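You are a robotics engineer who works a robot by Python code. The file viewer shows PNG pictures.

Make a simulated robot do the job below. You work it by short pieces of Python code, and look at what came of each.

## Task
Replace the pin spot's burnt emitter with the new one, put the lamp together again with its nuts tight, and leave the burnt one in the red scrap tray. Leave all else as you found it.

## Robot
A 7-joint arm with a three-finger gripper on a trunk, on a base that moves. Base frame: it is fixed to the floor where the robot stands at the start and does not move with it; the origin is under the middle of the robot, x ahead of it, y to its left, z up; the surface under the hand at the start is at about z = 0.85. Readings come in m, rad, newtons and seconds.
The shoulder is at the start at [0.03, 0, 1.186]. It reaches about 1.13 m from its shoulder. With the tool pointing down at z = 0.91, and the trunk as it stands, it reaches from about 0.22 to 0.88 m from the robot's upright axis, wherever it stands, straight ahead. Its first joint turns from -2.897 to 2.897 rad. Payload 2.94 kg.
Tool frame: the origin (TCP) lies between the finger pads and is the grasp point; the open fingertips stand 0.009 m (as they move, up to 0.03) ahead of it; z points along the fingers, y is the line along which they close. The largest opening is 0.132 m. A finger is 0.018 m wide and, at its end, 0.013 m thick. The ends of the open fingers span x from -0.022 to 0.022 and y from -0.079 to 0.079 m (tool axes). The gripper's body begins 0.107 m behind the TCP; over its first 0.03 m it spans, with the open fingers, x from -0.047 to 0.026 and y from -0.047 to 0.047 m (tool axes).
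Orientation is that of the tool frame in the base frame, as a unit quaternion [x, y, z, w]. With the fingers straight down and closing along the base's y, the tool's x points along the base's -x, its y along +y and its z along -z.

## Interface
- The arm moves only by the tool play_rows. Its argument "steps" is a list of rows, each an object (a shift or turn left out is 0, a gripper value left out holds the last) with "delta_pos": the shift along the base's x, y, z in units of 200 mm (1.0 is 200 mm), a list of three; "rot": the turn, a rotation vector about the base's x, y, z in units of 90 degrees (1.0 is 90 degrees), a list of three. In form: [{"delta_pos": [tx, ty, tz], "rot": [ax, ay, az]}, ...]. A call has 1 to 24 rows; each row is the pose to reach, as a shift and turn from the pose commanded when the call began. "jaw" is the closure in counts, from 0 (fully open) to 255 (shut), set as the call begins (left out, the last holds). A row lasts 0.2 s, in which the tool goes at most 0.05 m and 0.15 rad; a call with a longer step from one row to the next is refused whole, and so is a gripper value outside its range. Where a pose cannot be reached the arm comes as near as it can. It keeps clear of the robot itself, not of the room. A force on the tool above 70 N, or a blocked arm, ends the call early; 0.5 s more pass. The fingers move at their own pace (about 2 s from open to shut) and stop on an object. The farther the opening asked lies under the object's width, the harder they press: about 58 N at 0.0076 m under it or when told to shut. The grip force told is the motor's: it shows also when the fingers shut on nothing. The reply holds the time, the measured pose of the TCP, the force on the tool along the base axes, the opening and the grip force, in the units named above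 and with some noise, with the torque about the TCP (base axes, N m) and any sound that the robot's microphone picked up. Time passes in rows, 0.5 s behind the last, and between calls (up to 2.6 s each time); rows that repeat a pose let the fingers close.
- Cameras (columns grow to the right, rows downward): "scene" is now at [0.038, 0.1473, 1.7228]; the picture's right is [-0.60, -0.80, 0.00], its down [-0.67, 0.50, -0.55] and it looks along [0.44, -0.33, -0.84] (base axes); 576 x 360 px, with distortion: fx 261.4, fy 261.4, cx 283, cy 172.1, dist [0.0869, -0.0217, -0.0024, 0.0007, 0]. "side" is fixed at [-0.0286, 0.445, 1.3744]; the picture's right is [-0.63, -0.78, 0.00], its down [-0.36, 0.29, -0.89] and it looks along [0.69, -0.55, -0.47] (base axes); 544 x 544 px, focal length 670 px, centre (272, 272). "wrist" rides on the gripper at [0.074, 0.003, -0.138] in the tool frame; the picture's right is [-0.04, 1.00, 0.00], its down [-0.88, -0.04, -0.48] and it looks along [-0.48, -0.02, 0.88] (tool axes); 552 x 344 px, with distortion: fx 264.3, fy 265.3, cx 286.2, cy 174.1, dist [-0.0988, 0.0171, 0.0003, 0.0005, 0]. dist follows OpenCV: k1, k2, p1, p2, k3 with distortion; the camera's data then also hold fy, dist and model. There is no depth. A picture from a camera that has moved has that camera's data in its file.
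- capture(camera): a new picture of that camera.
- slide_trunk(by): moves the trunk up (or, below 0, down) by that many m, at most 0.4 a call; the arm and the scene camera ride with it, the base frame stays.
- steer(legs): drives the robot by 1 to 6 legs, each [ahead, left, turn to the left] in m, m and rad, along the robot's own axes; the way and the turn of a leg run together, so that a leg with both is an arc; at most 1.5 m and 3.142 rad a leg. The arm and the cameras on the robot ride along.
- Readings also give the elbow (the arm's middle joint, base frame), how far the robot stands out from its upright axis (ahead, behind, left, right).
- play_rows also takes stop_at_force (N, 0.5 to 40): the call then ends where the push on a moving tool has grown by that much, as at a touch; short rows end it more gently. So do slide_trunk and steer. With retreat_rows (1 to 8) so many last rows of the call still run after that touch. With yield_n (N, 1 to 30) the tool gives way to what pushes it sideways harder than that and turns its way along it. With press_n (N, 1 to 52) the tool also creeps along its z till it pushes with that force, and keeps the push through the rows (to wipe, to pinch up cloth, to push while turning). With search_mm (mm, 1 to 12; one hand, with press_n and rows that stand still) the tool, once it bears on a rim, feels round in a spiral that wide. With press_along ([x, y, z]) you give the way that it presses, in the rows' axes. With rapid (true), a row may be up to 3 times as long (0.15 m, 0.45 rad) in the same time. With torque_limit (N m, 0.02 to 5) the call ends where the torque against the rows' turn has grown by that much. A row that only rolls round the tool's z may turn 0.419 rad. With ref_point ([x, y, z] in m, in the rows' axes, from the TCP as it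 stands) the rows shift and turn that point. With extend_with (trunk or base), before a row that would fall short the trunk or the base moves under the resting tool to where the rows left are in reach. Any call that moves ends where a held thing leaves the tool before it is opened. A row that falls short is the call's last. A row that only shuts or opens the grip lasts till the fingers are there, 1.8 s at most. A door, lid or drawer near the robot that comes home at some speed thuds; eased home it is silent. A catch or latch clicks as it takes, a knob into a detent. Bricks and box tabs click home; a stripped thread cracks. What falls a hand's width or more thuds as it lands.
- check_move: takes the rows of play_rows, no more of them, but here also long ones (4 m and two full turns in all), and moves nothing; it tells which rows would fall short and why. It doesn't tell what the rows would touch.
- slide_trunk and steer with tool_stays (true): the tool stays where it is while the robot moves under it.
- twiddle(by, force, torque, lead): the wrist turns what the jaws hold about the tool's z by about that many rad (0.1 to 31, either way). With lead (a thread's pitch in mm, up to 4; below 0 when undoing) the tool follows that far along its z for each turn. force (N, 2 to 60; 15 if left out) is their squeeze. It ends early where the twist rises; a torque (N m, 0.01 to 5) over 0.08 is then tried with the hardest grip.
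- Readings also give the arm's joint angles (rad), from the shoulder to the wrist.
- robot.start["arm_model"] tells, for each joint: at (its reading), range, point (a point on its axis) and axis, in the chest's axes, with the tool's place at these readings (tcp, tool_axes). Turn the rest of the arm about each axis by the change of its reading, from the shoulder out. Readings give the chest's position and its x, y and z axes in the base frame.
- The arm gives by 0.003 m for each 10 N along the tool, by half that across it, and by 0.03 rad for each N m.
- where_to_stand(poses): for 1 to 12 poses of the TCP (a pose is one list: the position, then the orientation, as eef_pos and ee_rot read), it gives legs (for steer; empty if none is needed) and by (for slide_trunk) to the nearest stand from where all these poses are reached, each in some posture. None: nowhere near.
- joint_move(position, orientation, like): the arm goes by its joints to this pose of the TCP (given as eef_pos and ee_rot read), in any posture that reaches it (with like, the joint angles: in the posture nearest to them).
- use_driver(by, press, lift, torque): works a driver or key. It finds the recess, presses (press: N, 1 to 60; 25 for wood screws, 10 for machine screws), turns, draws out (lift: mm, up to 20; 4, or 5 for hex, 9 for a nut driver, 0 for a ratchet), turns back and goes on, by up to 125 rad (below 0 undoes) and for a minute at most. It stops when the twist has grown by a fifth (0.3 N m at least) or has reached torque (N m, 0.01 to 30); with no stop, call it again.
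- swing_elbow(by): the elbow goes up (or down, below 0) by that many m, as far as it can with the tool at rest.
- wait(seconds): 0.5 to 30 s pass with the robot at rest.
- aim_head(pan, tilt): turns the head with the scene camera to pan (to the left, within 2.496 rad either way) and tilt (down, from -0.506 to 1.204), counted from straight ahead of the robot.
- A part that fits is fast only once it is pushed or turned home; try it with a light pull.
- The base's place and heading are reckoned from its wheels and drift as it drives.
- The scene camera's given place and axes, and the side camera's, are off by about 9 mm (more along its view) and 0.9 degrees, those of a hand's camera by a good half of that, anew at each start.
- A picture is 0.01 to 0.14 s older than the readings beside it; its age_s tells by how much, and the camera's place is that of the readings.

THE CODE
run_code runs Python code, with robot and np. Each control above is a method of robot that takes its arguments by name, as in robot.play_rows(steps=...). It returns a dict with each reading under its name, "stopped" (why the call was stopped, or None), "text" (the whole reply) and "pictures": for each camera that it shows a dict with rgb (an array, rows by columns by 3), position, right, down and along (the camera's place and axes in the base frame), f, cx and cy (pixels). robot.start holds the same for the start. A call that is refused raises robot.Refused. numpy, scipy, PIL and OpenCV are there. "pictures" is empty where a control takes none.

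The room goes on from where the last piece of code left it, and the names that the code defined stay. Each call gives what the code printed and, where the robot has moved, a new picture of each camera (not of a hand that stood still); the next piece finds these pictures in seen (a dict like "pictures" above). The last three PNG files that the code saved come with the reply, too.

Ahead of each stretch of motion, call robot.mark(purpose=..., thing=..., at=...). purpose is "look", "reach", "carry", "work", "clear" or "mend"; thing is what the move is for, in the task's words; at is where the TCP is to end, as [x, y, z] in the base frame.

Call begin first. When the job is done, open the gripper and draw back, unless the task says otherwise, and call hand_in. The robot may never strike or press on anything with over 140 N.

Request:
begin()

```text
The code runs in /workdir/runs/start0.
time: 0.0
eef_pos: [0.4908, 0.2161, 1.0978]
ee_rot: [0.001, 1.0, 0.0, -0.001]
ft_force: [0.2, 0.7, 0.1]
wrist_torque: [0.0, 0.03, -0.03]
finger_gap: 0.1321
gripper_force: 0.0
joint angles: [-0.436, 0.061, 0.408, 1.765, 0.0, 0.906, 0.436]
elbow: [0.1677, 0.0658, 1.5915]
trunk travel left (down, up): [-0.25, 0.29]
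robot x, y, heading: [-0.0006, -0.0035, -0.001]
stands out: [0.554, 0.27, 0.304, 0.27]
chest position: [0.0044, 0.0026, 1.1854]
chest axes: [[1.0, 0.0, -0.0036], [0.0, 1.0, -0.0024], [0.0036, 0.0024, 1.0]]
head pan, tilt: [-0.648, 0.988]
at 0 s; pictures: scene, wrist, side
```

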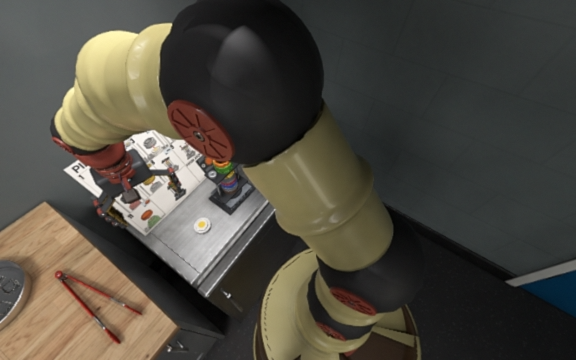

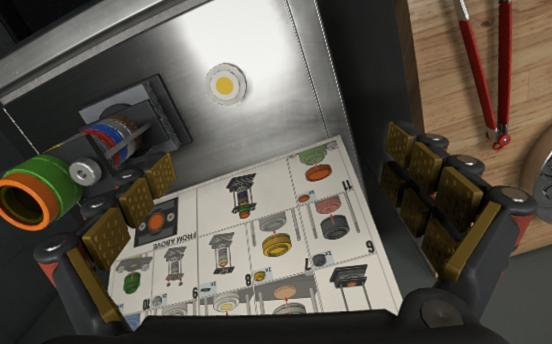

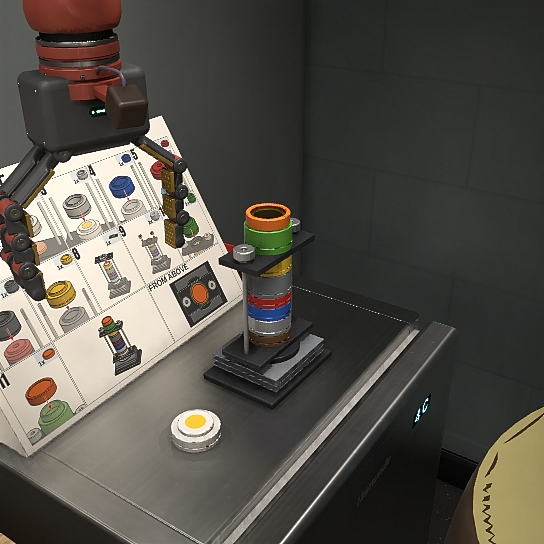

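```python
import numpy as np, cv2, json
from PIL import Image
S=robot.start
print(S.keys())
print(S['text'])
for k,v in S['pictures'].items():
    print(k,{a:(b if a!='rgb' else b.shape) for a,b in v.items()})
print(S['arm_model'])
def up(img,name,box=None,s=3):
    if box is not None:
        x0,y0,x1,y1=box; img=img[y0:y1,x0:x1]
    Image.fromarray(img).resize((int(img.shape[1]*s),int(img.shape[0]*s)),Image.LANCZOS).save(name)
up(S['pictures']['side']['rgb'],'a.png',(0,100,280,470),4)
up(S['pictures']['side']['rgb'],'b.png',(160,180,360,470),5)
up(np.ascontiguousarray(S['pictures']['wrist']['rgb'][::-1,::-1]),'c.png',None,3)
```

```text
dict_keys(['stopped', 'text', 'time', 'eef_pos', 'ee_rot', 'ft_force', 'wrist_torque', 'finger_gap', 'gripper_force', 'joint angles', 'elbow', 'trunk travel left (down, up)', 'robot x, y, heading', 'stands out', 'chest position', 'chest axes', 'head pan, tilt', 'pictures', 'arm_model'])
time: 0.0
eef_pos: [0.4908, 0.2161, 1.0978]
ee_rot: [0.001, 1.0, 0.0, -0.001]
ft_force: [0.2, 0.7, 0.1]
wrist_torque: [0.0, 0.03, -0.03]
finger_gap: 0.1321
gripper_force: 0.0
joint angles: [-0.436, 0.061, 0.408, 1.765, 0.0, 0.906, 0.436]
elbow: [0.1677, 0.0658, 1.5915]
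trunk travel left (down, up): [-0.25, 0.29]
robot x, y, heading: [-0.0006, -0.0035, -0.001]
stands out: [0.554, 0.27, 0.304, 0.27]
chest position: [0.0044, 0.0026, 1.1854]
chest axes: [[1.0, 0.0, -0.0036], [0.0, 1.0, -0.0024], [0.0036, 0.0024, 1.0]]
head pan, tilt: [-0.648, 0.988]
scene {'position': array([0.038 , 0.1473, 1.7228]), 'right': array([-0.6034, -0.7974,  0.004 ]), 'down': array([-0.6673,  0.5022, -0.55  ]), 'along': array([ 0.4365, -0.3346, -0.8352]), 'f': 261.4, 'cx': 283.0, 'cy': 172.1, 'fy': 261.4, 'dist': array([ 0.0869, -0.0217, -0.0024,  0.0007,  0.    ]), 'model': 'radial', 'age_s': 0.038, 'rgb': (360, 576, 3)}
wrist {'position': array([0.4161, 0.2174, 1.2353]), 'right': array([ 0.0438,  0.9991, -0.0012]), 'down': array([ 0.8794, -0.038 ,  0.4745]), 'along': array([ 0.4741, -0.0218, -0.8802]), 'f': 264.3, 'cx': 286.2, 'cy': 174.1, 'fy': 265.3, 'dist': array([-0.0988,  0.0171,  0.0003,  0.0005,  0.    ]), 'model': 'radial', 'age_s': 0.042, 'rgb': (344, 552, 3)}
side {'position': array([-0.0286,  0.445 ,  1.3744]), 'right': array([-0.6254, -0.7803,  0.    ]), 'down': array([-0.3628,  0.2908, -0.8853]), 'along': array([ 0.6908, -0.5536, -0.465 ]), 'f': 669.7, 'cx': 272.0, 'cy': 272.0, 'age_s': 0.088, 'rgb': (544, 544, 3)}
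{'at': [-0.4372, 0.06109, 0.40841, 1.764, 0.00052, 0.90513, 0.43668], 'range': [[-2.86234, 2.86234], [-1.46608, 2.05949], [-0.45379, 1.65806], [0.03491, 2.56563], [-2.86234, 2.86234], [-2.00713, 2.00713], [-3.00197, 3.00197]], 'point': [[0.0264, -0.0024, -0.1768], [0.0257, -0.0028, 0.0012], [0.0373, 0.0025, 0.2244], [0.1619, 0.0606, 0.4056], [0.2796, 0.1156, 0.3576], [0.4807, 0.2097, 0.1859], [0.4811, 0.21, 0.1159]], 'axis': [[0.0036, 0.0024, -1.0], [-0.4234, 0.9059, 0.0006], [-0.4234, 0.9059, 0.0006], [-0.4234, 0.9059, 0.0006], [0.7164, 0.3353, -0.6118], [-0.4231, 0.9061, 0.001], [0.0062, 0.004, -1.0]], 'slides': [False, False, False, False, False, False, False], 'tcp': [0.4823, 0.2108, -0.0821], 'tool_axes': [[-1.0, -0.0002, -0.0062], [-0.0002, 1.0, 0.004], [0.0062, 0.004, -1.0]]}
at 0 s; pictures: a.png, b.png, c.png
```

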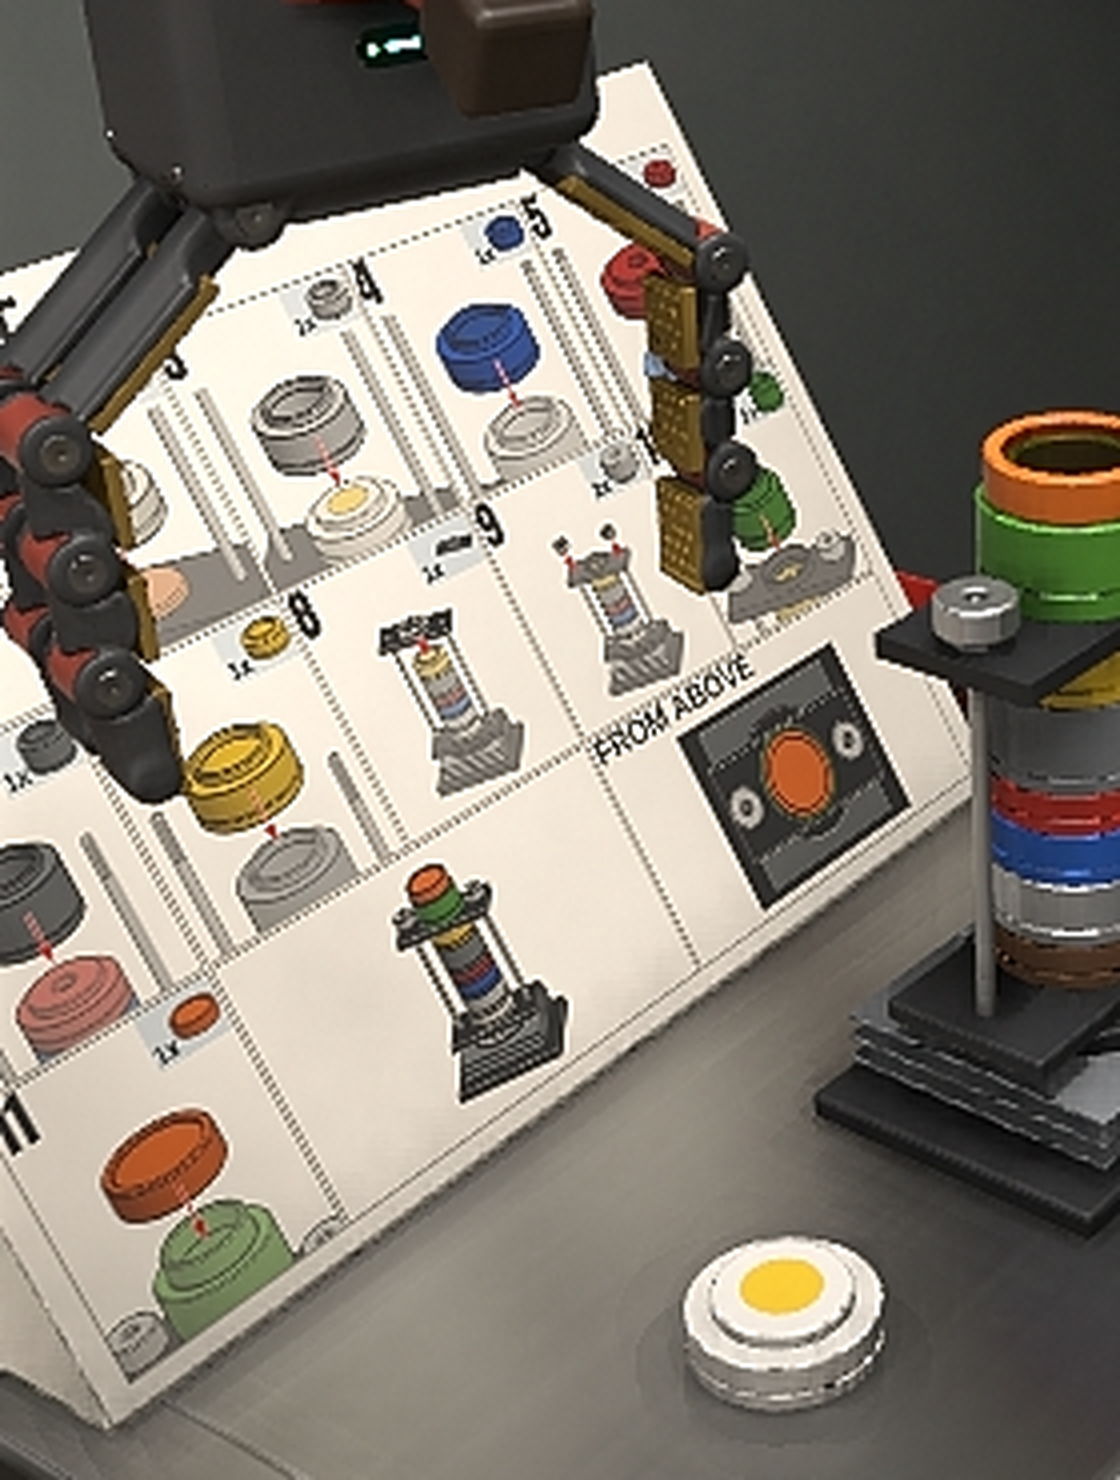

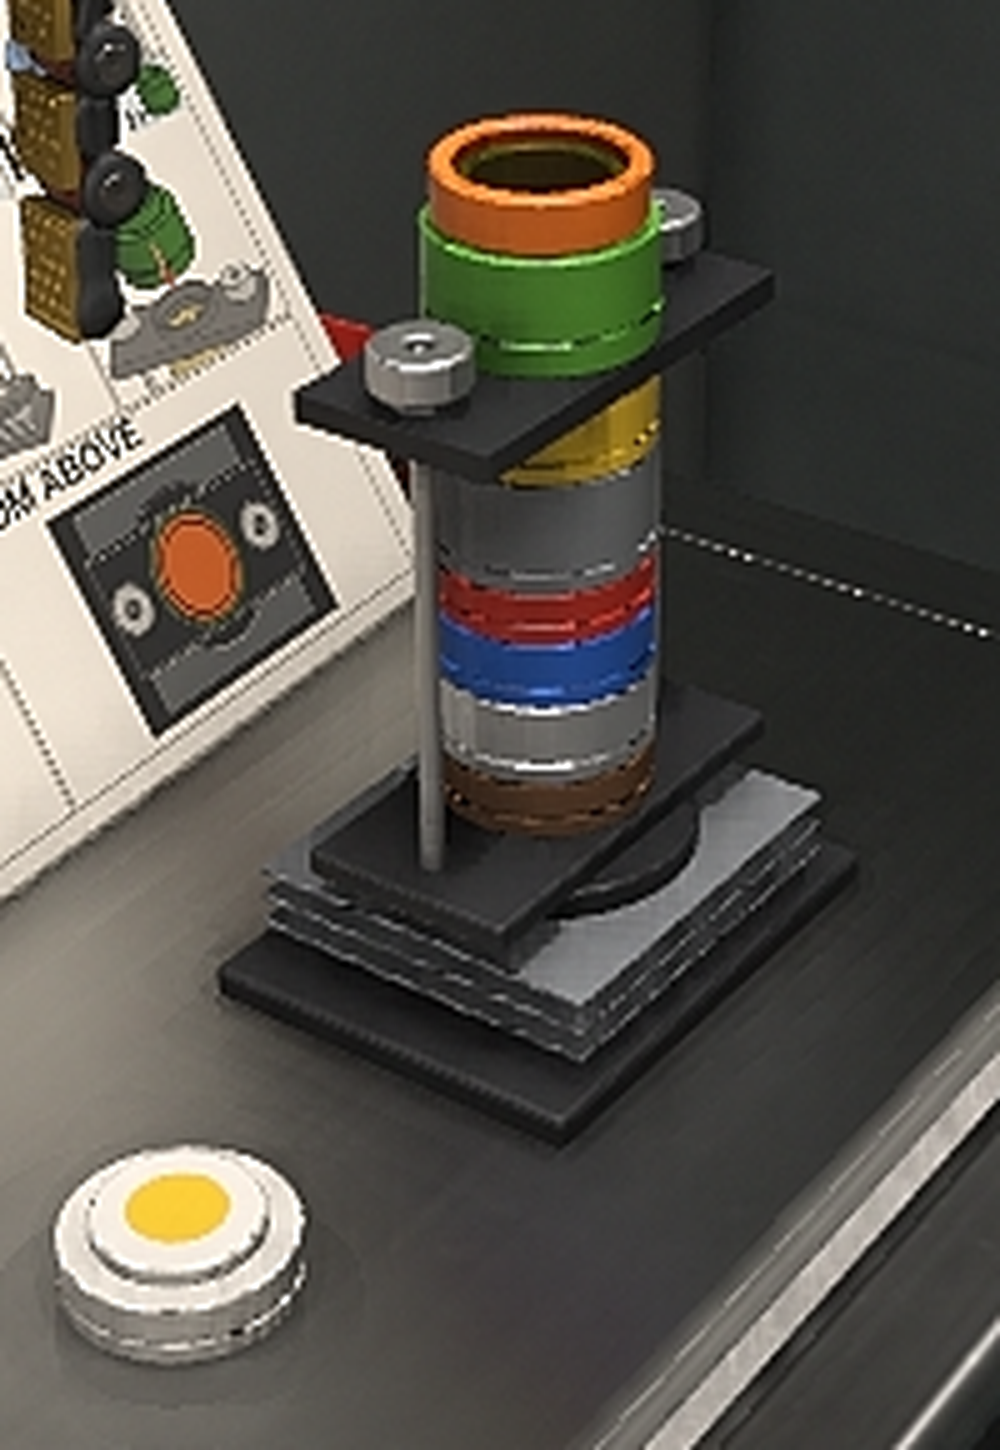

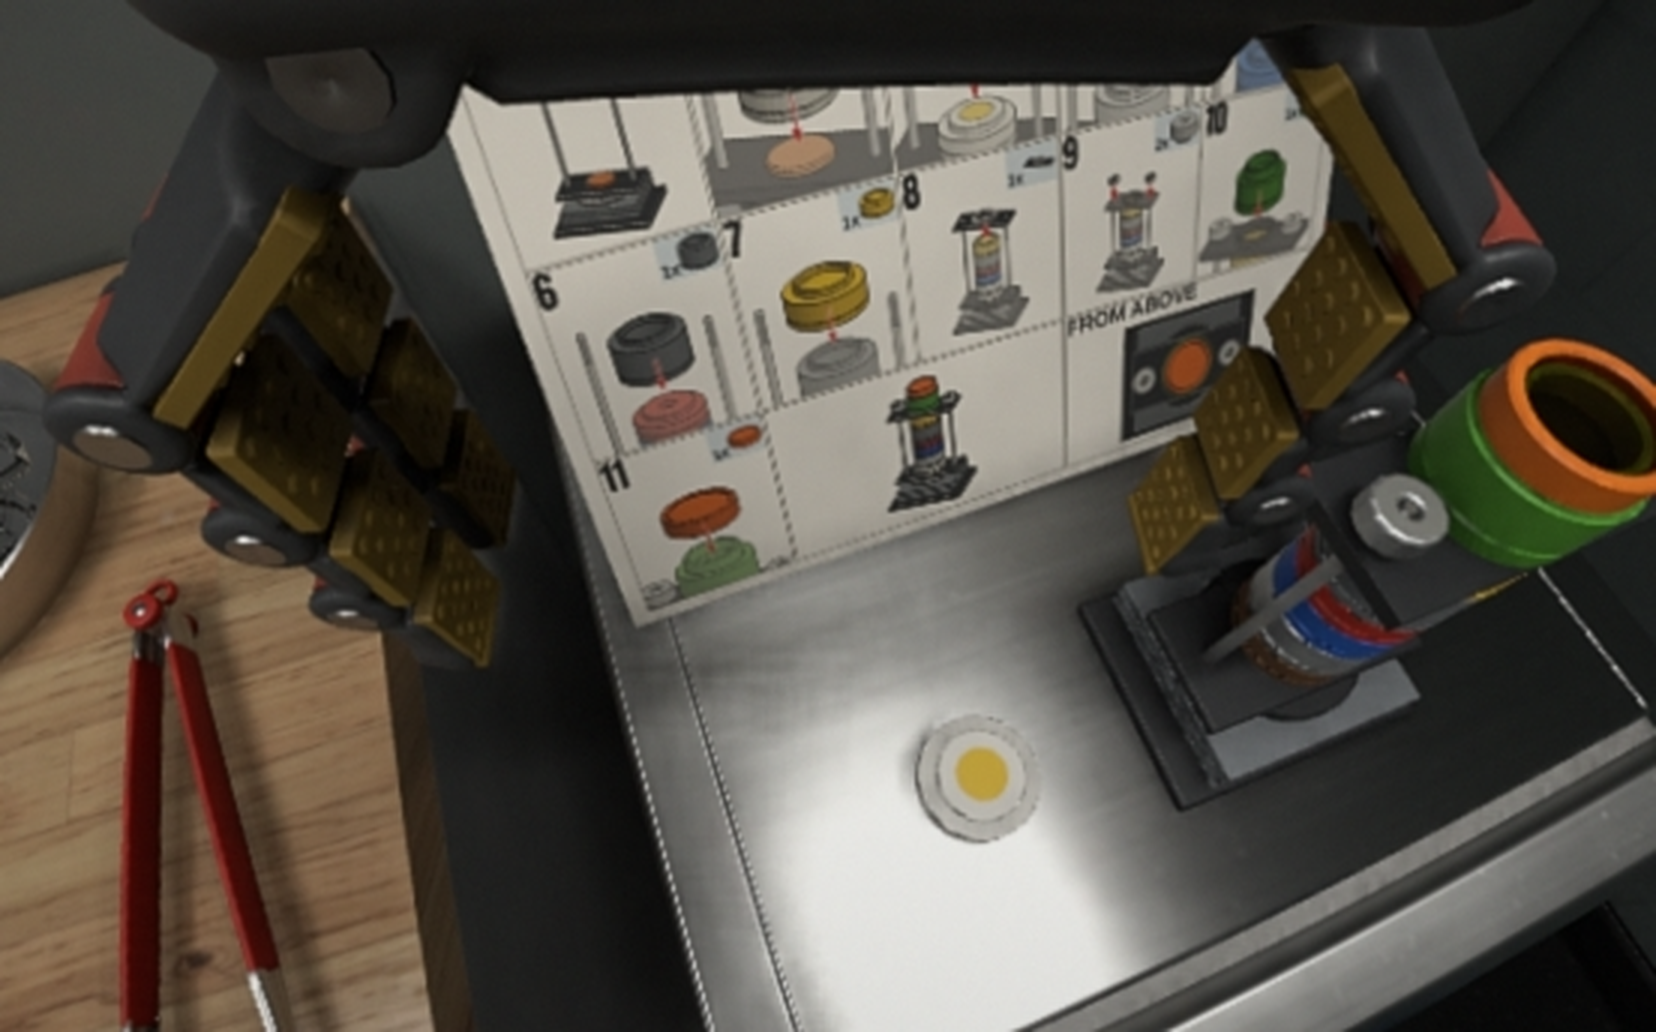

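```python
from scipy.spatial.transform import Rotation as Rot
def cap(cam,n=1):
    acc=None
    for i in range(n):
        r=robot.capture(camera=cam); p=r['pictures'][cam]
        acc=p['rgb'].astype(float) if acc is None else acc+p['rgb']
    p=dict(p); p['rgb']=np.clip(acc/n+.5,0,255).astype(np.uint8); p['reading']={k:v for k,v in r.items() if k not in('pictures','text')}
    return p
def Kd(p):
    K=np.array([[p['f'],0,p['cx']],[0,p.get('fy',p['f']),p['cy']],[0,0,1.]]); d=np.array(p.get('dist',np.zeros(5)),float); return K,d
def Rc(p):
    R=np.array([p['right'],p['down'],p['along']],float)
    u,s,vt=np.linalg.svd(R); return u@vt
def ray(p,uv):
    K,d=Kd(p)
    n=cv2.undistortPointsIter(np.array([[uv]],float),K,d,None,None,(3,100,1e-9))[0,0]
    v=Rc(p).T@np.array([n[0],n[1],1]); return np.array(p['position'],float),v/np.linalg.norm(v)
def proj(p,X):
    K,d=Kd(p); X=np.atleast_2d(np.array(X,float))
    Xc=(X-p['position'])@Rc(p).T
    return cv2.projectPoints(Xc,np.zeros(3),np.zeros(3),K,d)[0][:,0]
def onz(p,uv,z):
    o,v=ray(p,uv); return o+v*(z-o[2])/v[2]
def tri(lst):
    A=np.zeros((3,3));b=np.zeros(3);rs=[]
    for p,uv in lst:
        o,v=ray(p,uv);M=np.eye(3)-np.outer(v,v);A+=M;b+=M@o;rs.append((o,M))
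    X=np.linalg.solve(A,b); return X,[np.linalg.norm(M@(X-o)) for o,M in rs]
np.set_printoptions(precision=4,suppress=True)
def zoom(p,name,box,s=6,grid=10,gamma=1.0,pts=None):
    img=p['rgb'] if isinstance(p,dict) else p
    x0,y0,x1,y1=box; im=img[y0:y1,x0:x1]
    im=(255*(im/255.)**gamma).astype(np.uint8)
    im=cv2.resize(im,None,fx=s,fy=s,interpolation=cv2.INTER_CUBIC)
    if grid:
        for x in range((x0//grid+1)*grid,x1,grid):
            X=int((x-x0+.5)*s); cv2.line(im,(X,0),(X,8),(0,255,255),1); cv2.putText(im,str(x),(X-12,20),0,0.38,(0,255,255),1)
        for y in range((y0//grid+1)*grid,y1,grid):
            Y=int((y-y0+.5)*s); cv2.line(im,(0,Y),(8,Y),(0,255,255),1); cv2.putText(im,str(y),(10,Y+4),0,0.38,(0,255,255),1)
    if pts is not None:
        for u,v in pts:
            cv2.circle(im,(int((u-x0+.5)*s),int((v-y0+.5)*s)),1,(255,0,255),-1)
    if name: Image.fromarray(im).save(name)
    return im
sd0=cap('side',8); wr0=cap('wrist',8); sc0=cap('scene',8)
print(sd0['reading'])
zoom(sc0,'a.png',(40,100,310,330),5,20,0.8)
zoom(sd0,'b.png',(190,190,350,420),6,10,0.7)
zoom(wr0,'c.png',(0,50,270,240),5,10,0.7)
```

```text
{'stopped': None, 'taken': ''}
at 0 s; pictures: a.png, b.png, c.png
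```

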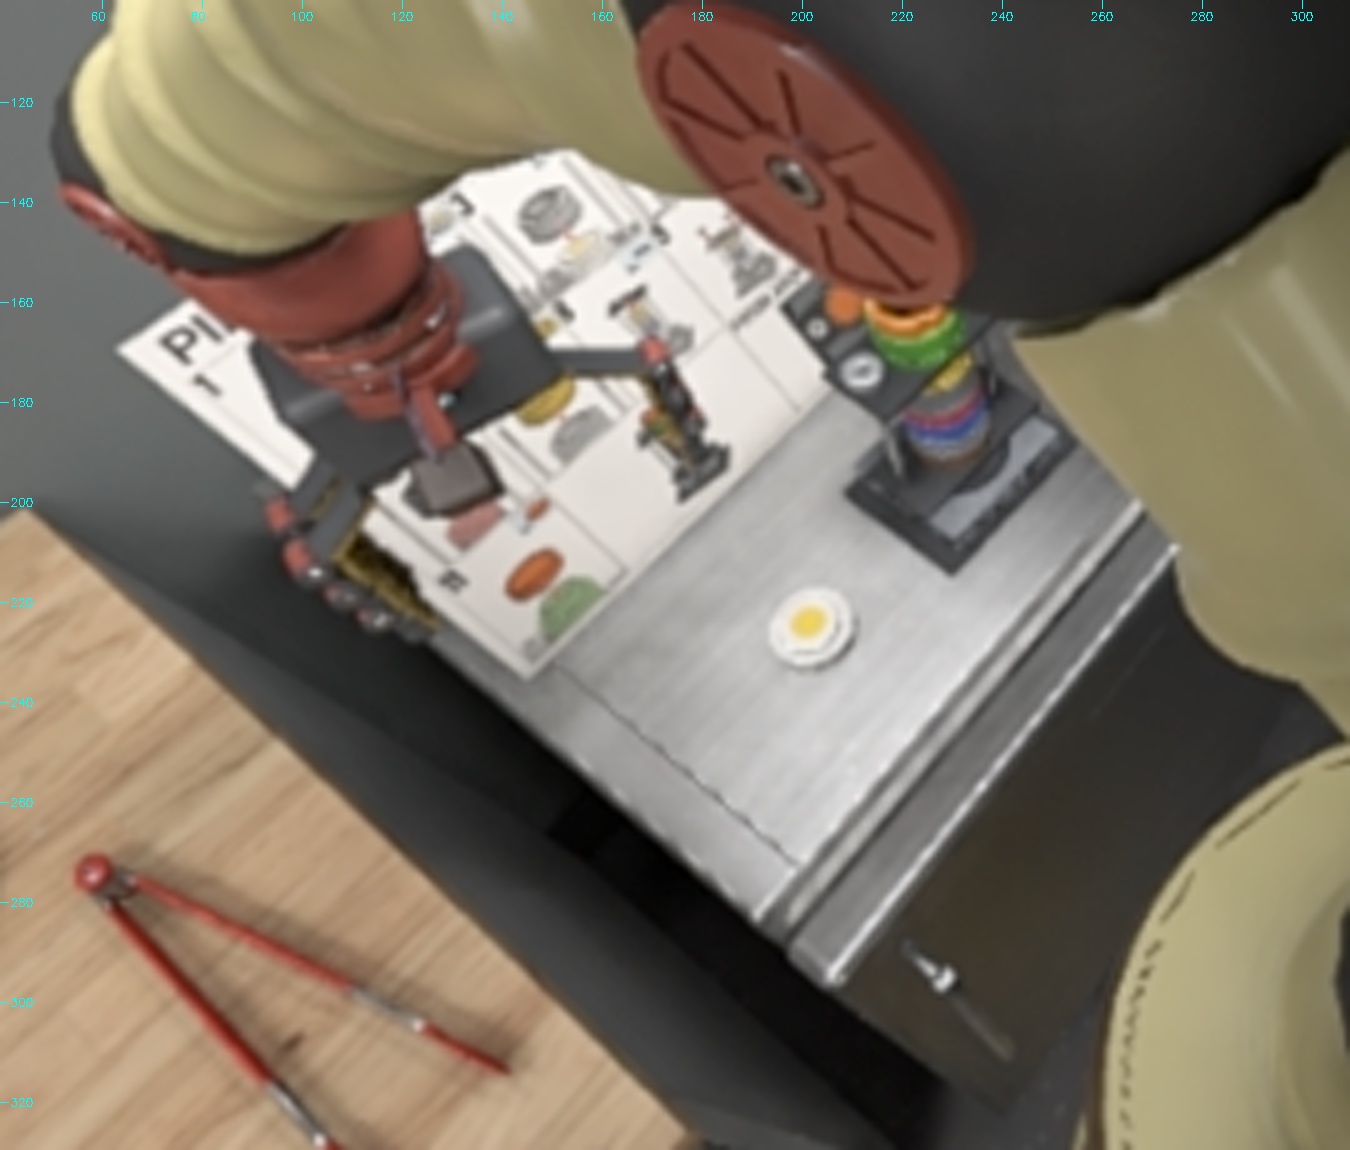

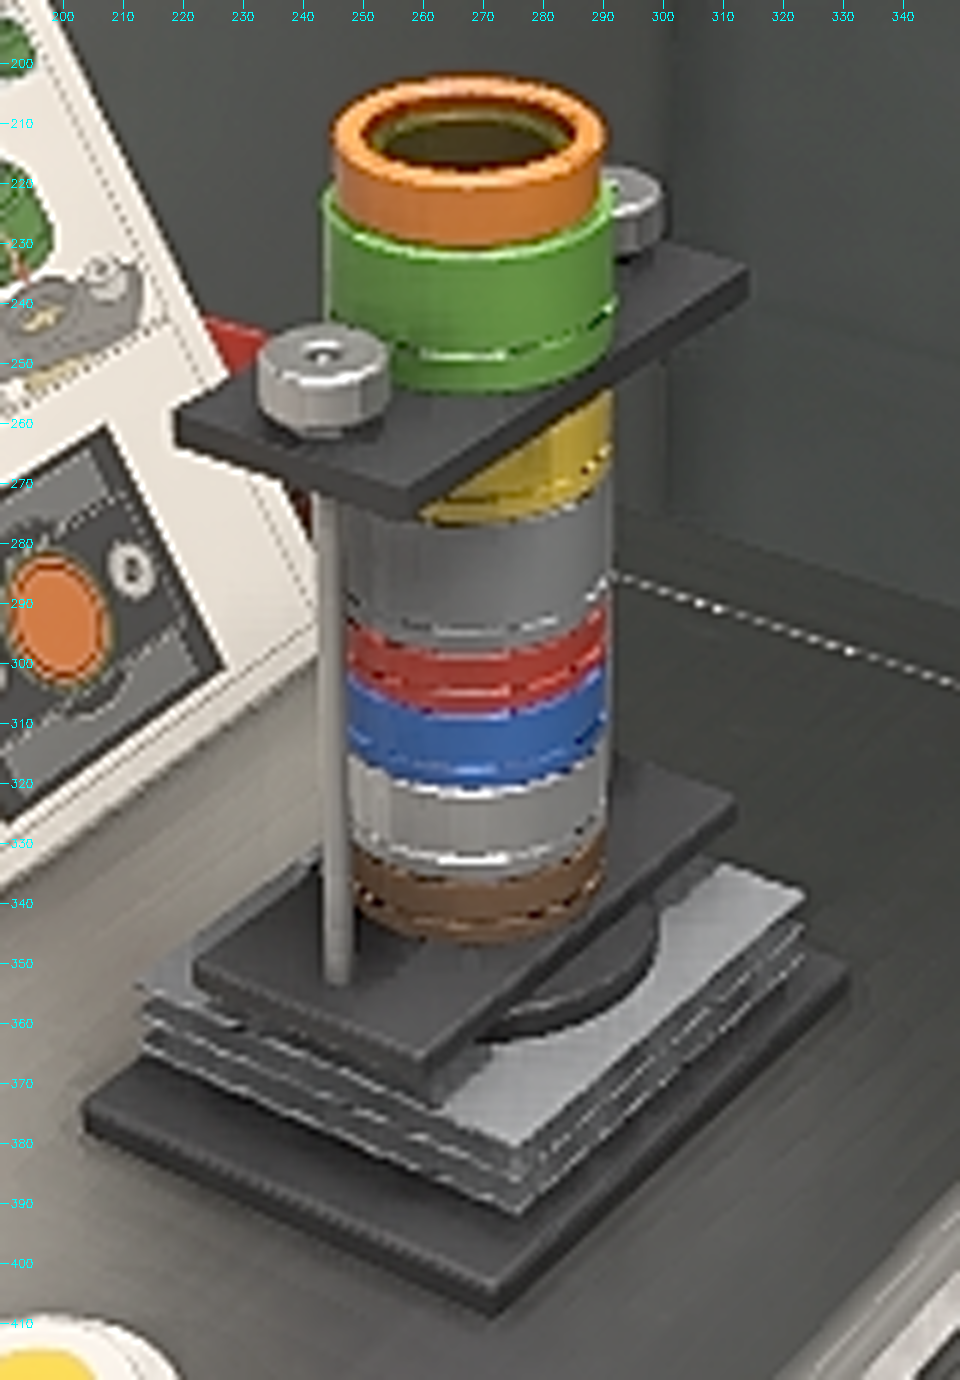

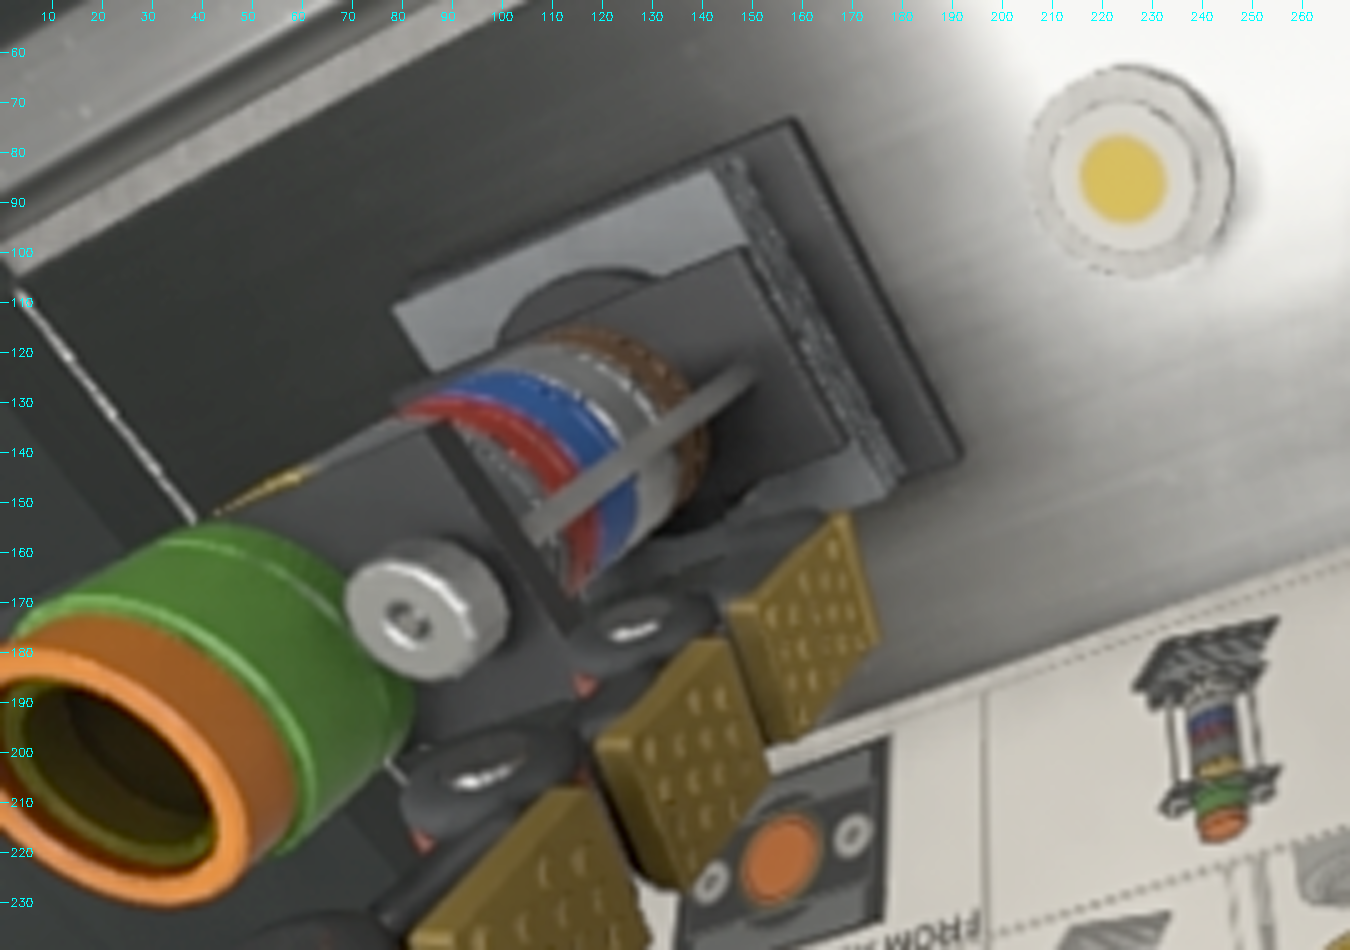

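```python
P={'baseFL':((272,404.5),(158.3,73.8),(230,213.5)),
'baseBL':((203.7,374.5),(191.5,140),(209,198)),
'emit':((196,422),(224.3,85.3),(201.4,224.2)),
'nut1':((243.3,248),(81,173.5),(212,174)),
'topFL':((258,270),(85.5,134.5),(215.5,181)),
'lowFL':((260.5,366),(147.5,99.3),None),
'lowBL':((221.7,350),(167.5,138),None),
'finFR':((323.5,338.5),(78,111.5),None),
'finFL':((275.5,380.5),(142,83.5),None),
'rod1':((246,352.5),(149,125),None),
'sheetL':((28,456),(340,135.5),(145.5,235.5)),
}
for k,v in P.items():
    l=[(c,u) for c,u in zip((sd0,wr0,sc0),v) if u is not None]
    print(k,tri(l[:2]),tri(l) if len(l)>2 else '')
for nm,uv in dict(sheetTR=(162,116),sheetBR=(243,293),farR=(418,322),tray=(228,244),far=(300,287)).items():
    print(nm,onz(sd0,uv,0.85))
```

```text
baseFL (array([0.4534, 0.0521, 0.8764]), [np.float64(0.005940479590702041), np.float64(0.005940479590702086)]) (array([0.4506, 0.0577, 0.8825]), [np.float64(0.0048320124744535035), np.float64(0.008091488759039736), np.float64(0.003695448668507639)])
baseBL (array([0.5485, 0.0813, 0.8782]), [np.float64(0.008111139257729338), np.float64(0.00811113925772934)]) (array([0.5443, 0.0868, 0.8856]), [np.float64(0.006992829108308958), np.float64(0.010014706664646164), np.float64(0.0037555359811881272)])
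emit (array([0.4744, 0.1409, 0.8825]), [np.float64(0.007508599868959279), np.float64(0.007508599868959248)]) (array([0.4689, 0.1491, 0.8933]), [np.float64(0.005074617686278464), np.float64(0.012435650717434547), np.float64(0.008118051910042192)])
nut1 (array([0.5009, 0.0569, 1.0627]), [np.float64(0.004131201351728045), np.float64(0.004131201351728041)]) (array([0.5023, 0.0565, 1.0628]), [np.float64(0.0043648319219180874), np.float64(0.004212153093622666), np.float64(0.0021999638771717537)])
topFL (array([0.4756, 0.0573, 1.0451]), [np.float64(0.0029926138533207633), np.float64(0.0029926138533206362)]) (array([0.4788, 0.058 , 1.0474]), [np.float64(0.005025111554052593), np.float64(0.004591694660810789), np.float64(0.00724199743729464)])
lowFL (array([0.4776, 0.0502, 0.9168]), [np.float64(0.005750091264241646), np.float64(0.005750091264241584)]) 
lowBL (array([0.528 , 0.0673, 0.9204]), [np.float64(0.007851203127875671), np.float64(0.007851203127875626)]) 
finFR (array([ 0.4866, -0.0567,  0.9073]), [np.float64(0.005413364055273703), np.float64(0.005413364055273749)]) 
finFL (array([0.4605, 0.041 , 0.9022]), [np.float64(0.006336627269709255), np.float64(0.006336627269709197)]) 
rod1 (array([0.5099, 0.0454, 0.9174]), [np.float64(0.007399508873576657), np.float64(0.0073995088735766094)]) 
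sheetL (array([0.5627, 0.3002, 0.8565]), [np.float64(0.008753124213546758), np.float64(0.008753124213546772)]) (array([0.5569, 0.3066, 0.8658]), [np.float64(0.0031899550512397095), np.float64(0.015715025403216683), np.float64(0.012826237651123302)])
sheetTR [ 1.7508 -0.5545  0.85  ]
sheetBR [ 0.7233 -0.0985  0.85  ]
farR [ 0.4921 -0.2482  0.85  ]
tray [ 0.8868 -0.1855  0.85  ]
far [ 0.6815 -0.1821  0.85  ]
at 0 s; pictures: none, as the robot has not moved
```

```python
from scipy.spatial.transform import Slerp
R0=np.diag([-1.,1,-1])
def RY(deg): return Rot.from_euler('z',deg,degrees=True).as_matrix()@R0
CMD={'p':np.array(S['eef_pos'],float),'R':Rot.from_quat(S['ee_rot']).as_matrix()}
LAST=S; LOG=[]
def yaw_of(R): 
    M=R@R0.T; return np.degrees(np.arctan2(M[1,0],M[0,0]))
def show(r):
    R=Rot.from_quat(r['ee_rot']).as_matrix()
    print('t',r['time'],'pos',np.array(r['eef_pos']),'err mm',np.round((np.array(r['eef_pos'])-CMD['p'])*1e3,1),'yaw %.1f'%yaw_of(R),'tilt',R[:2,2],'F',r['ft_force'],'T',r['wrist_torque'],'gap',r['finger_gap'],'gf',r['gripper_force'],'stopped',r['stopped'])
    for l in r['text'].split('\n'):
        if not l.startswith(('time','eef_pos','ee_rot','ft_force','wrist_torque','finger_gap','gripper_force','joint angles','elbow','trunk travel','robot x','stands out','chest','head pan')): print('  |',l)
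def path(wps,v=0.035,w=0.13,blend=0.03,ease=True):
    """wps: list of (pos,R or None); smooth path from the commanded pose"""
    Ps=[CMD['p'].copy()];Rs=[CMD['R'].copy()]
    for p,R in wps:
        Ps.append(np.array(p,float)); Rs.append(Rs[-1] if R is None else R)
    Ps=np.array(Ps); rr=Rot.from_matrix(np.array(Rs))
    seg=[max(np.linalg.norm(Ps[i+1]-Ps[i])/v,(rr[i+1]*rr[i].inv()).magnitude()/w,1e-4) for i in range(len(Ps)-1)]
    s=np.r_[0,np.cumsum(seg)]; sl=Slerp(s,rr)
    def lin(t): return np.array([np.interp(t,s,Ps[:,k]) for k in range(3)])
    def pos(t):
        for i in range(1,len(s)-1):
            b=min(blend/v,seg[i-1]/2,seg[i]/2)
            if b>0 and abs(t-s[i])<b:
                u=(t-s[i]+b)/(2*b); return (1-u)**2*lin(s[i]-b)+2*u*(1-u)*Ps[i]+u*u*lin(s[i]+b)
        return lin(t)
    T=s[-1]
    if ease:
        n=max(2,int(np.ceil(T+1.6))); wts=np.ones(n)
        if n>=4: wts[0]=.5; wts[-1]=.3; wts[-2]=.7
        else: wts[-1]=.5
        ts=np.cumsum(wts)/wts.sum()*T
    else:
        n=max(1,int(np.ceil(T-1e-6))); ts=np.arange(1,n+1)/n*T
    return [(pos(min(t,T)),sl(min(t,T)).as_matrix()) for t in ts]
def torows(poses):
    return [{'delta_pos':[float(x) for x in (p-CMD['p'])/0.2],'rot':[float(x) for x in Rot.from_matrix(R@CMD['R'].T).as_rotvec()/(np.pi/2)]} for p,R in poses]
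def play(poses,**kw):
    global LAST
    while poses:
        ch,poses=poses[:24],poses[24:]
        r=robot.play_rows(steps=torows(ch),**kw); LAST=r
        CMD['p'],CMD['R']=ch[-1][0].copy(),ch[-1][1].copy()
        LOG.append((CMD['p'].copy(),CMD['R'].copy(),{k:v for k,v in r.items() if k!='pictures'}))
        show(r)
        if r['stopped']: 
            sync(r); break
    return r
def sync(r):
    CMD['p']=np.array(r['eef_pos'],float); CMD['R']=Rot.from_quat(r['ee_rot']).as_matrix()
def go(wps,v=0.035,w=0.13,blend=0.03,ease=True,**kw): return play(path(wps,v,w,blend,ease),**kw)
def hold(n=1,**kw): return play([(CMD['p'].copy(),CMD['R'].copy())]*n,**kw)
V={}
def snap(name,n=6,cams=('wrist','side','scene')):
    V[name]={c:cap(c,n) for c in cams}; V[name]['r']={k:v for k,v in LAST.items() if k!='pictures'}; V[name]['cmd']=(CMD['p'].copy(),CMD['R'].copy()); return V[name]
V['v0']={'wrist':wr0,'side':sd0,'scene':sc0,'r':{k:v for k,v in S.items() if k!='pictures'},'cmd':(CMD['p'].copy(),CMD['R'].copy())}
robot.mark(purpose='reach',thing='green ring with orange cap',at=[0.515,0.0,1.08])
r=go([([0.50,0.125,1.165],RY(-35))],jaw=55)
v=snap('v1')
print(v['wrist']['position'],r['pictures'].keys())
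up(v['wrist']['rgb'],'a.png',None,2.5); up(v['side']['rgb'],'b.png',None,2)
```

```text
t 2.7 pos [0.4968 0.1244 1.1684] err mm [-3.2 -0.6  3.4] yaw -34.8 tilt [-0.0019  0.0006] F [0.6, 0.9, 0.3] T [-0.02, -0.05, 0.01] gap 0.1037 gf 0.1 stopped None
  | joints allow a turn about the tool's z of: [2.094, -3.84]
[0.4392 0.1655 1.3052] dict_keys([])
at 3 s; pictures: scene, wrist, side, a.png, b.png
```

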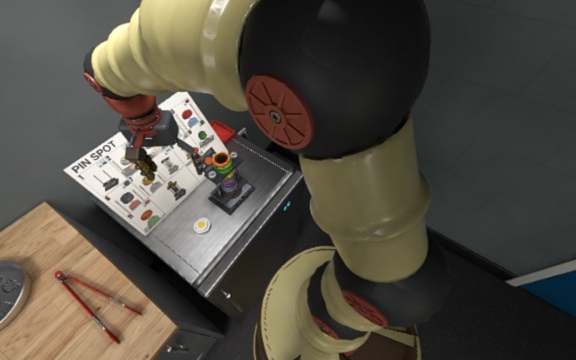

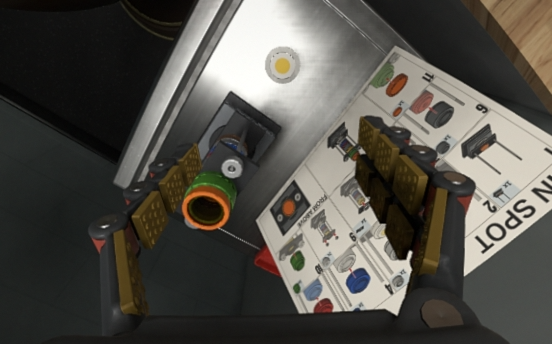

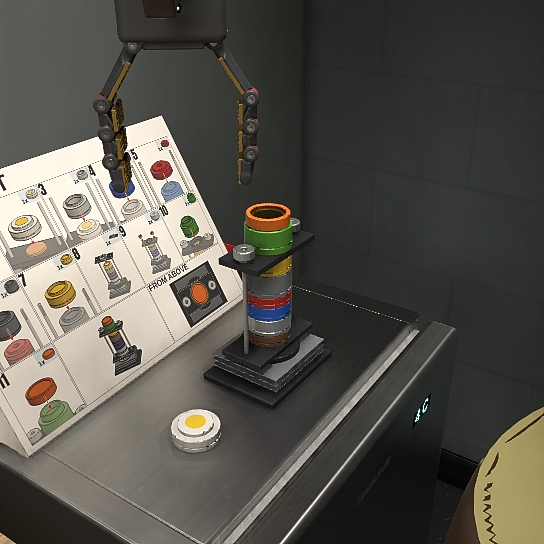

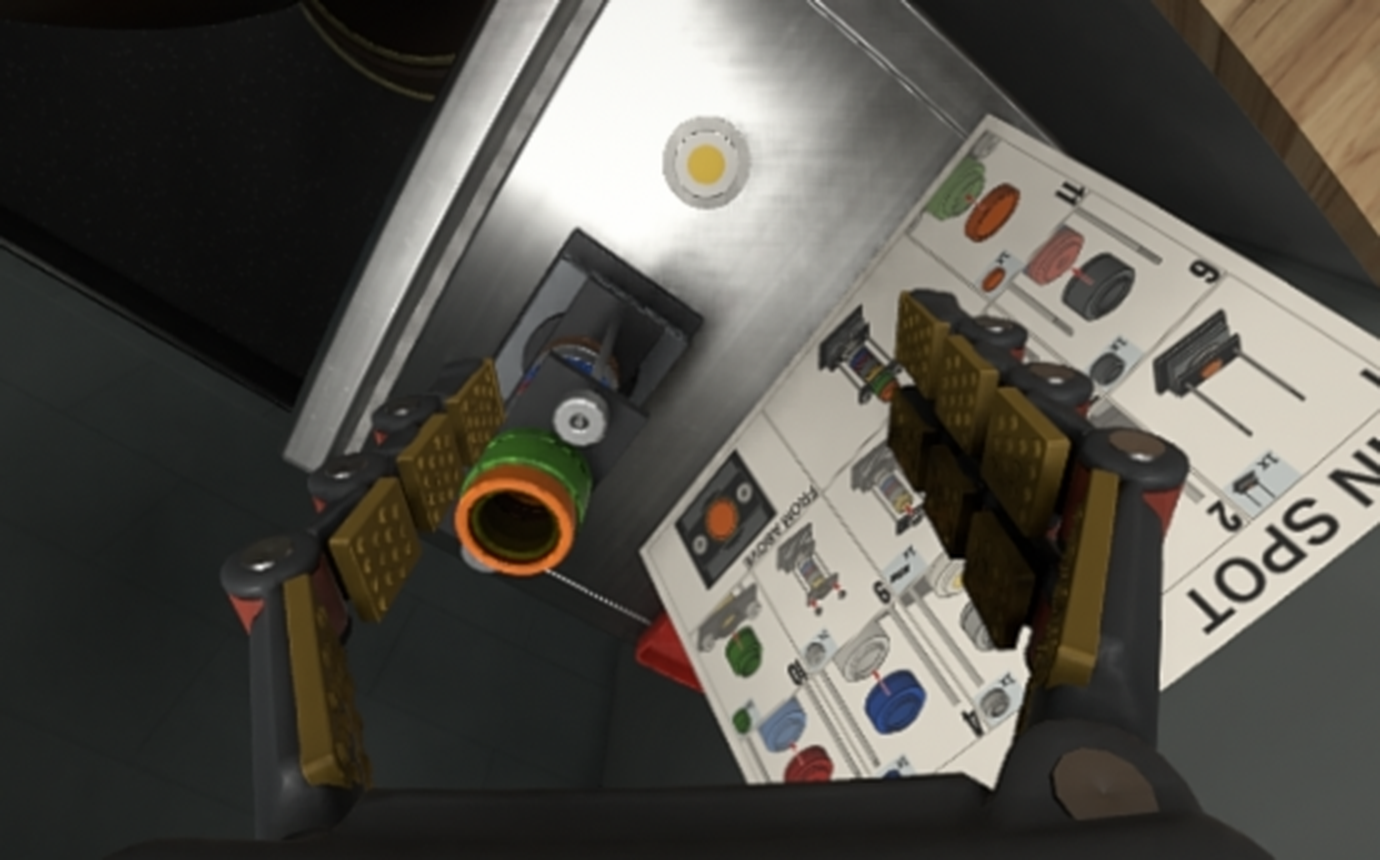

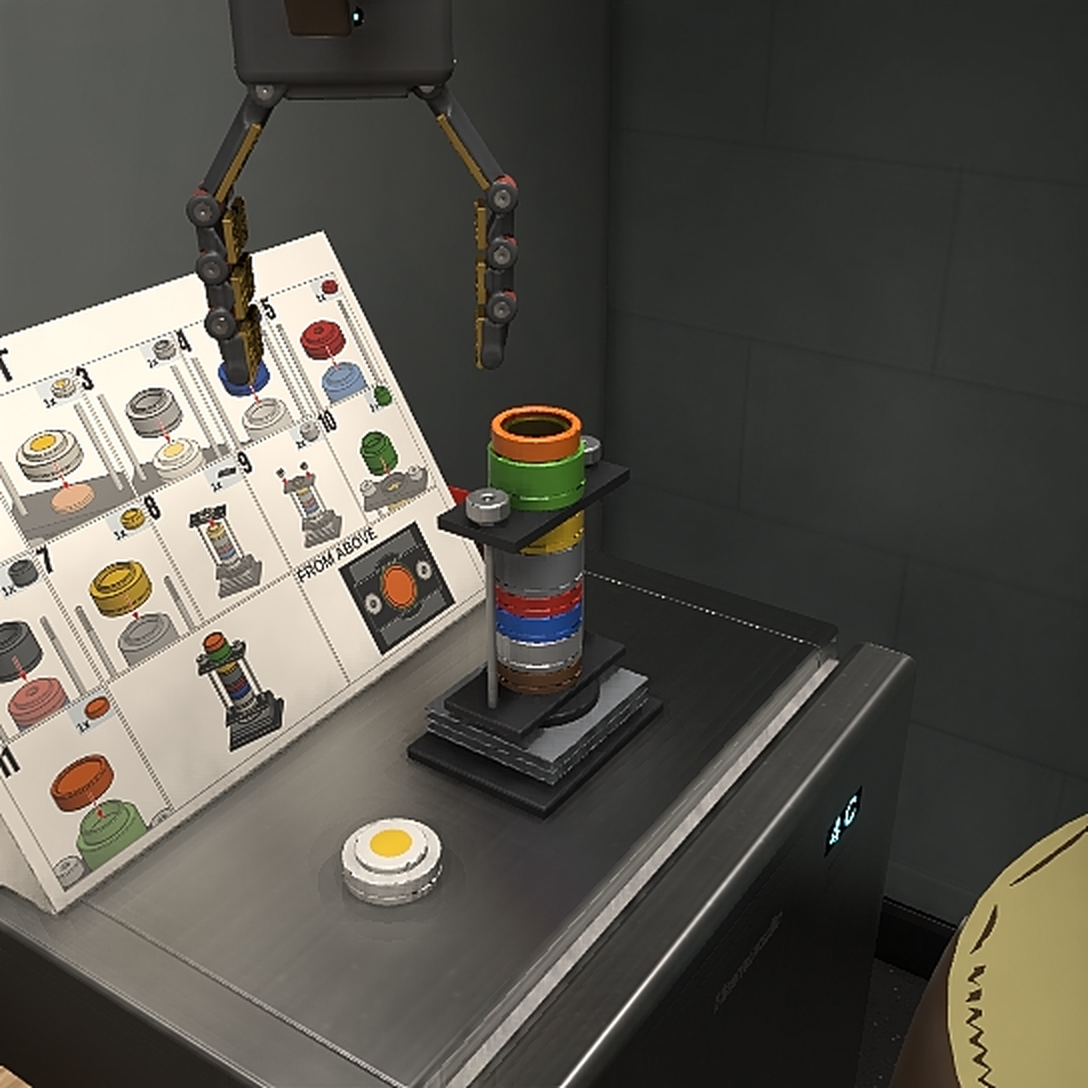

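```python
for i in range(4):
    p=robot.capture(camera='wrist')['pictures']['wrist']; print(p['position'],p['right'],p['along'])
print(seen['wrist']['position'])
print(LAST['text'])
print(robot.check_move(steps=[{'delta_pos':[0,0,0]}])['text'])
zoom(v['scene'],'a.png',(55,80,315,310),5,20,0.8)
zoom(v['side'],'b.png',(0,110,250,460),4,20,1.0)
zoom(np.ascontiguousarray(v['wrist']['rgb'][::-1,::-1]),'c.png',(0,20,310,310),4,0,0.8)
```

```text
[0.4392 0.1655 1.3052] [0.6056 0.7958 0.002 ] [ 0.3803 -0.2873 -0.8791]
[0.4392 0.1655 1.3052] [0.6056 0.7958 0.002 ] [ 0.3803 -0.2873 -0.8791]
[0.4392 0.1655 1.3052] [0.6056 0.7958 0.002 ] [ 0.3803 -0.2873 -0.8791]
[0.4392 0.1655 1.3052] [0.6056 0.7958 0.002 ] [ 0.3803 -0.2873 -0.8791]
[0.4392 0.1655 1.3052]
time: 2.7
eef_pos: [0.4968, 0.1244, 1.1684]
ee_rot: [0.299, 0.954, 0.0, -0.001]
ft_force: [0.6, 0.9, 0.3]
wrist_torque: [-0.02, -0.05, 0.01]
finger_gap: 0.1037
gripper_force: 0.1
joint angles: [-0.255, -0.037, 0.351, 1.782, 0.002, 1.042, 0.862]
elbow: [0.1287, 0.025, 1.6099]
joints allow a turn about the tool's z of: [2.094, -3.84]
trunk travel left (down, up): [-0.25, 0.29]
robot x, y, heading: [-0.0006, -0.0035, -0.001]
stands out: [0.556, 0.27, 0.272, 0.27]
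chest position: [0.0045, 0.0016, 1.1847]
chest axes: [[1.0, 0.0, -0.0033], [0.0, 1.0, -0.0016], [0.0033, 0.0016, 1.0]]
head pan, tilt: [-0.648, 0.988]
every row is in reach
at 3 s; pictures: scene, wrist, side, a.png, b.png, c.png
```

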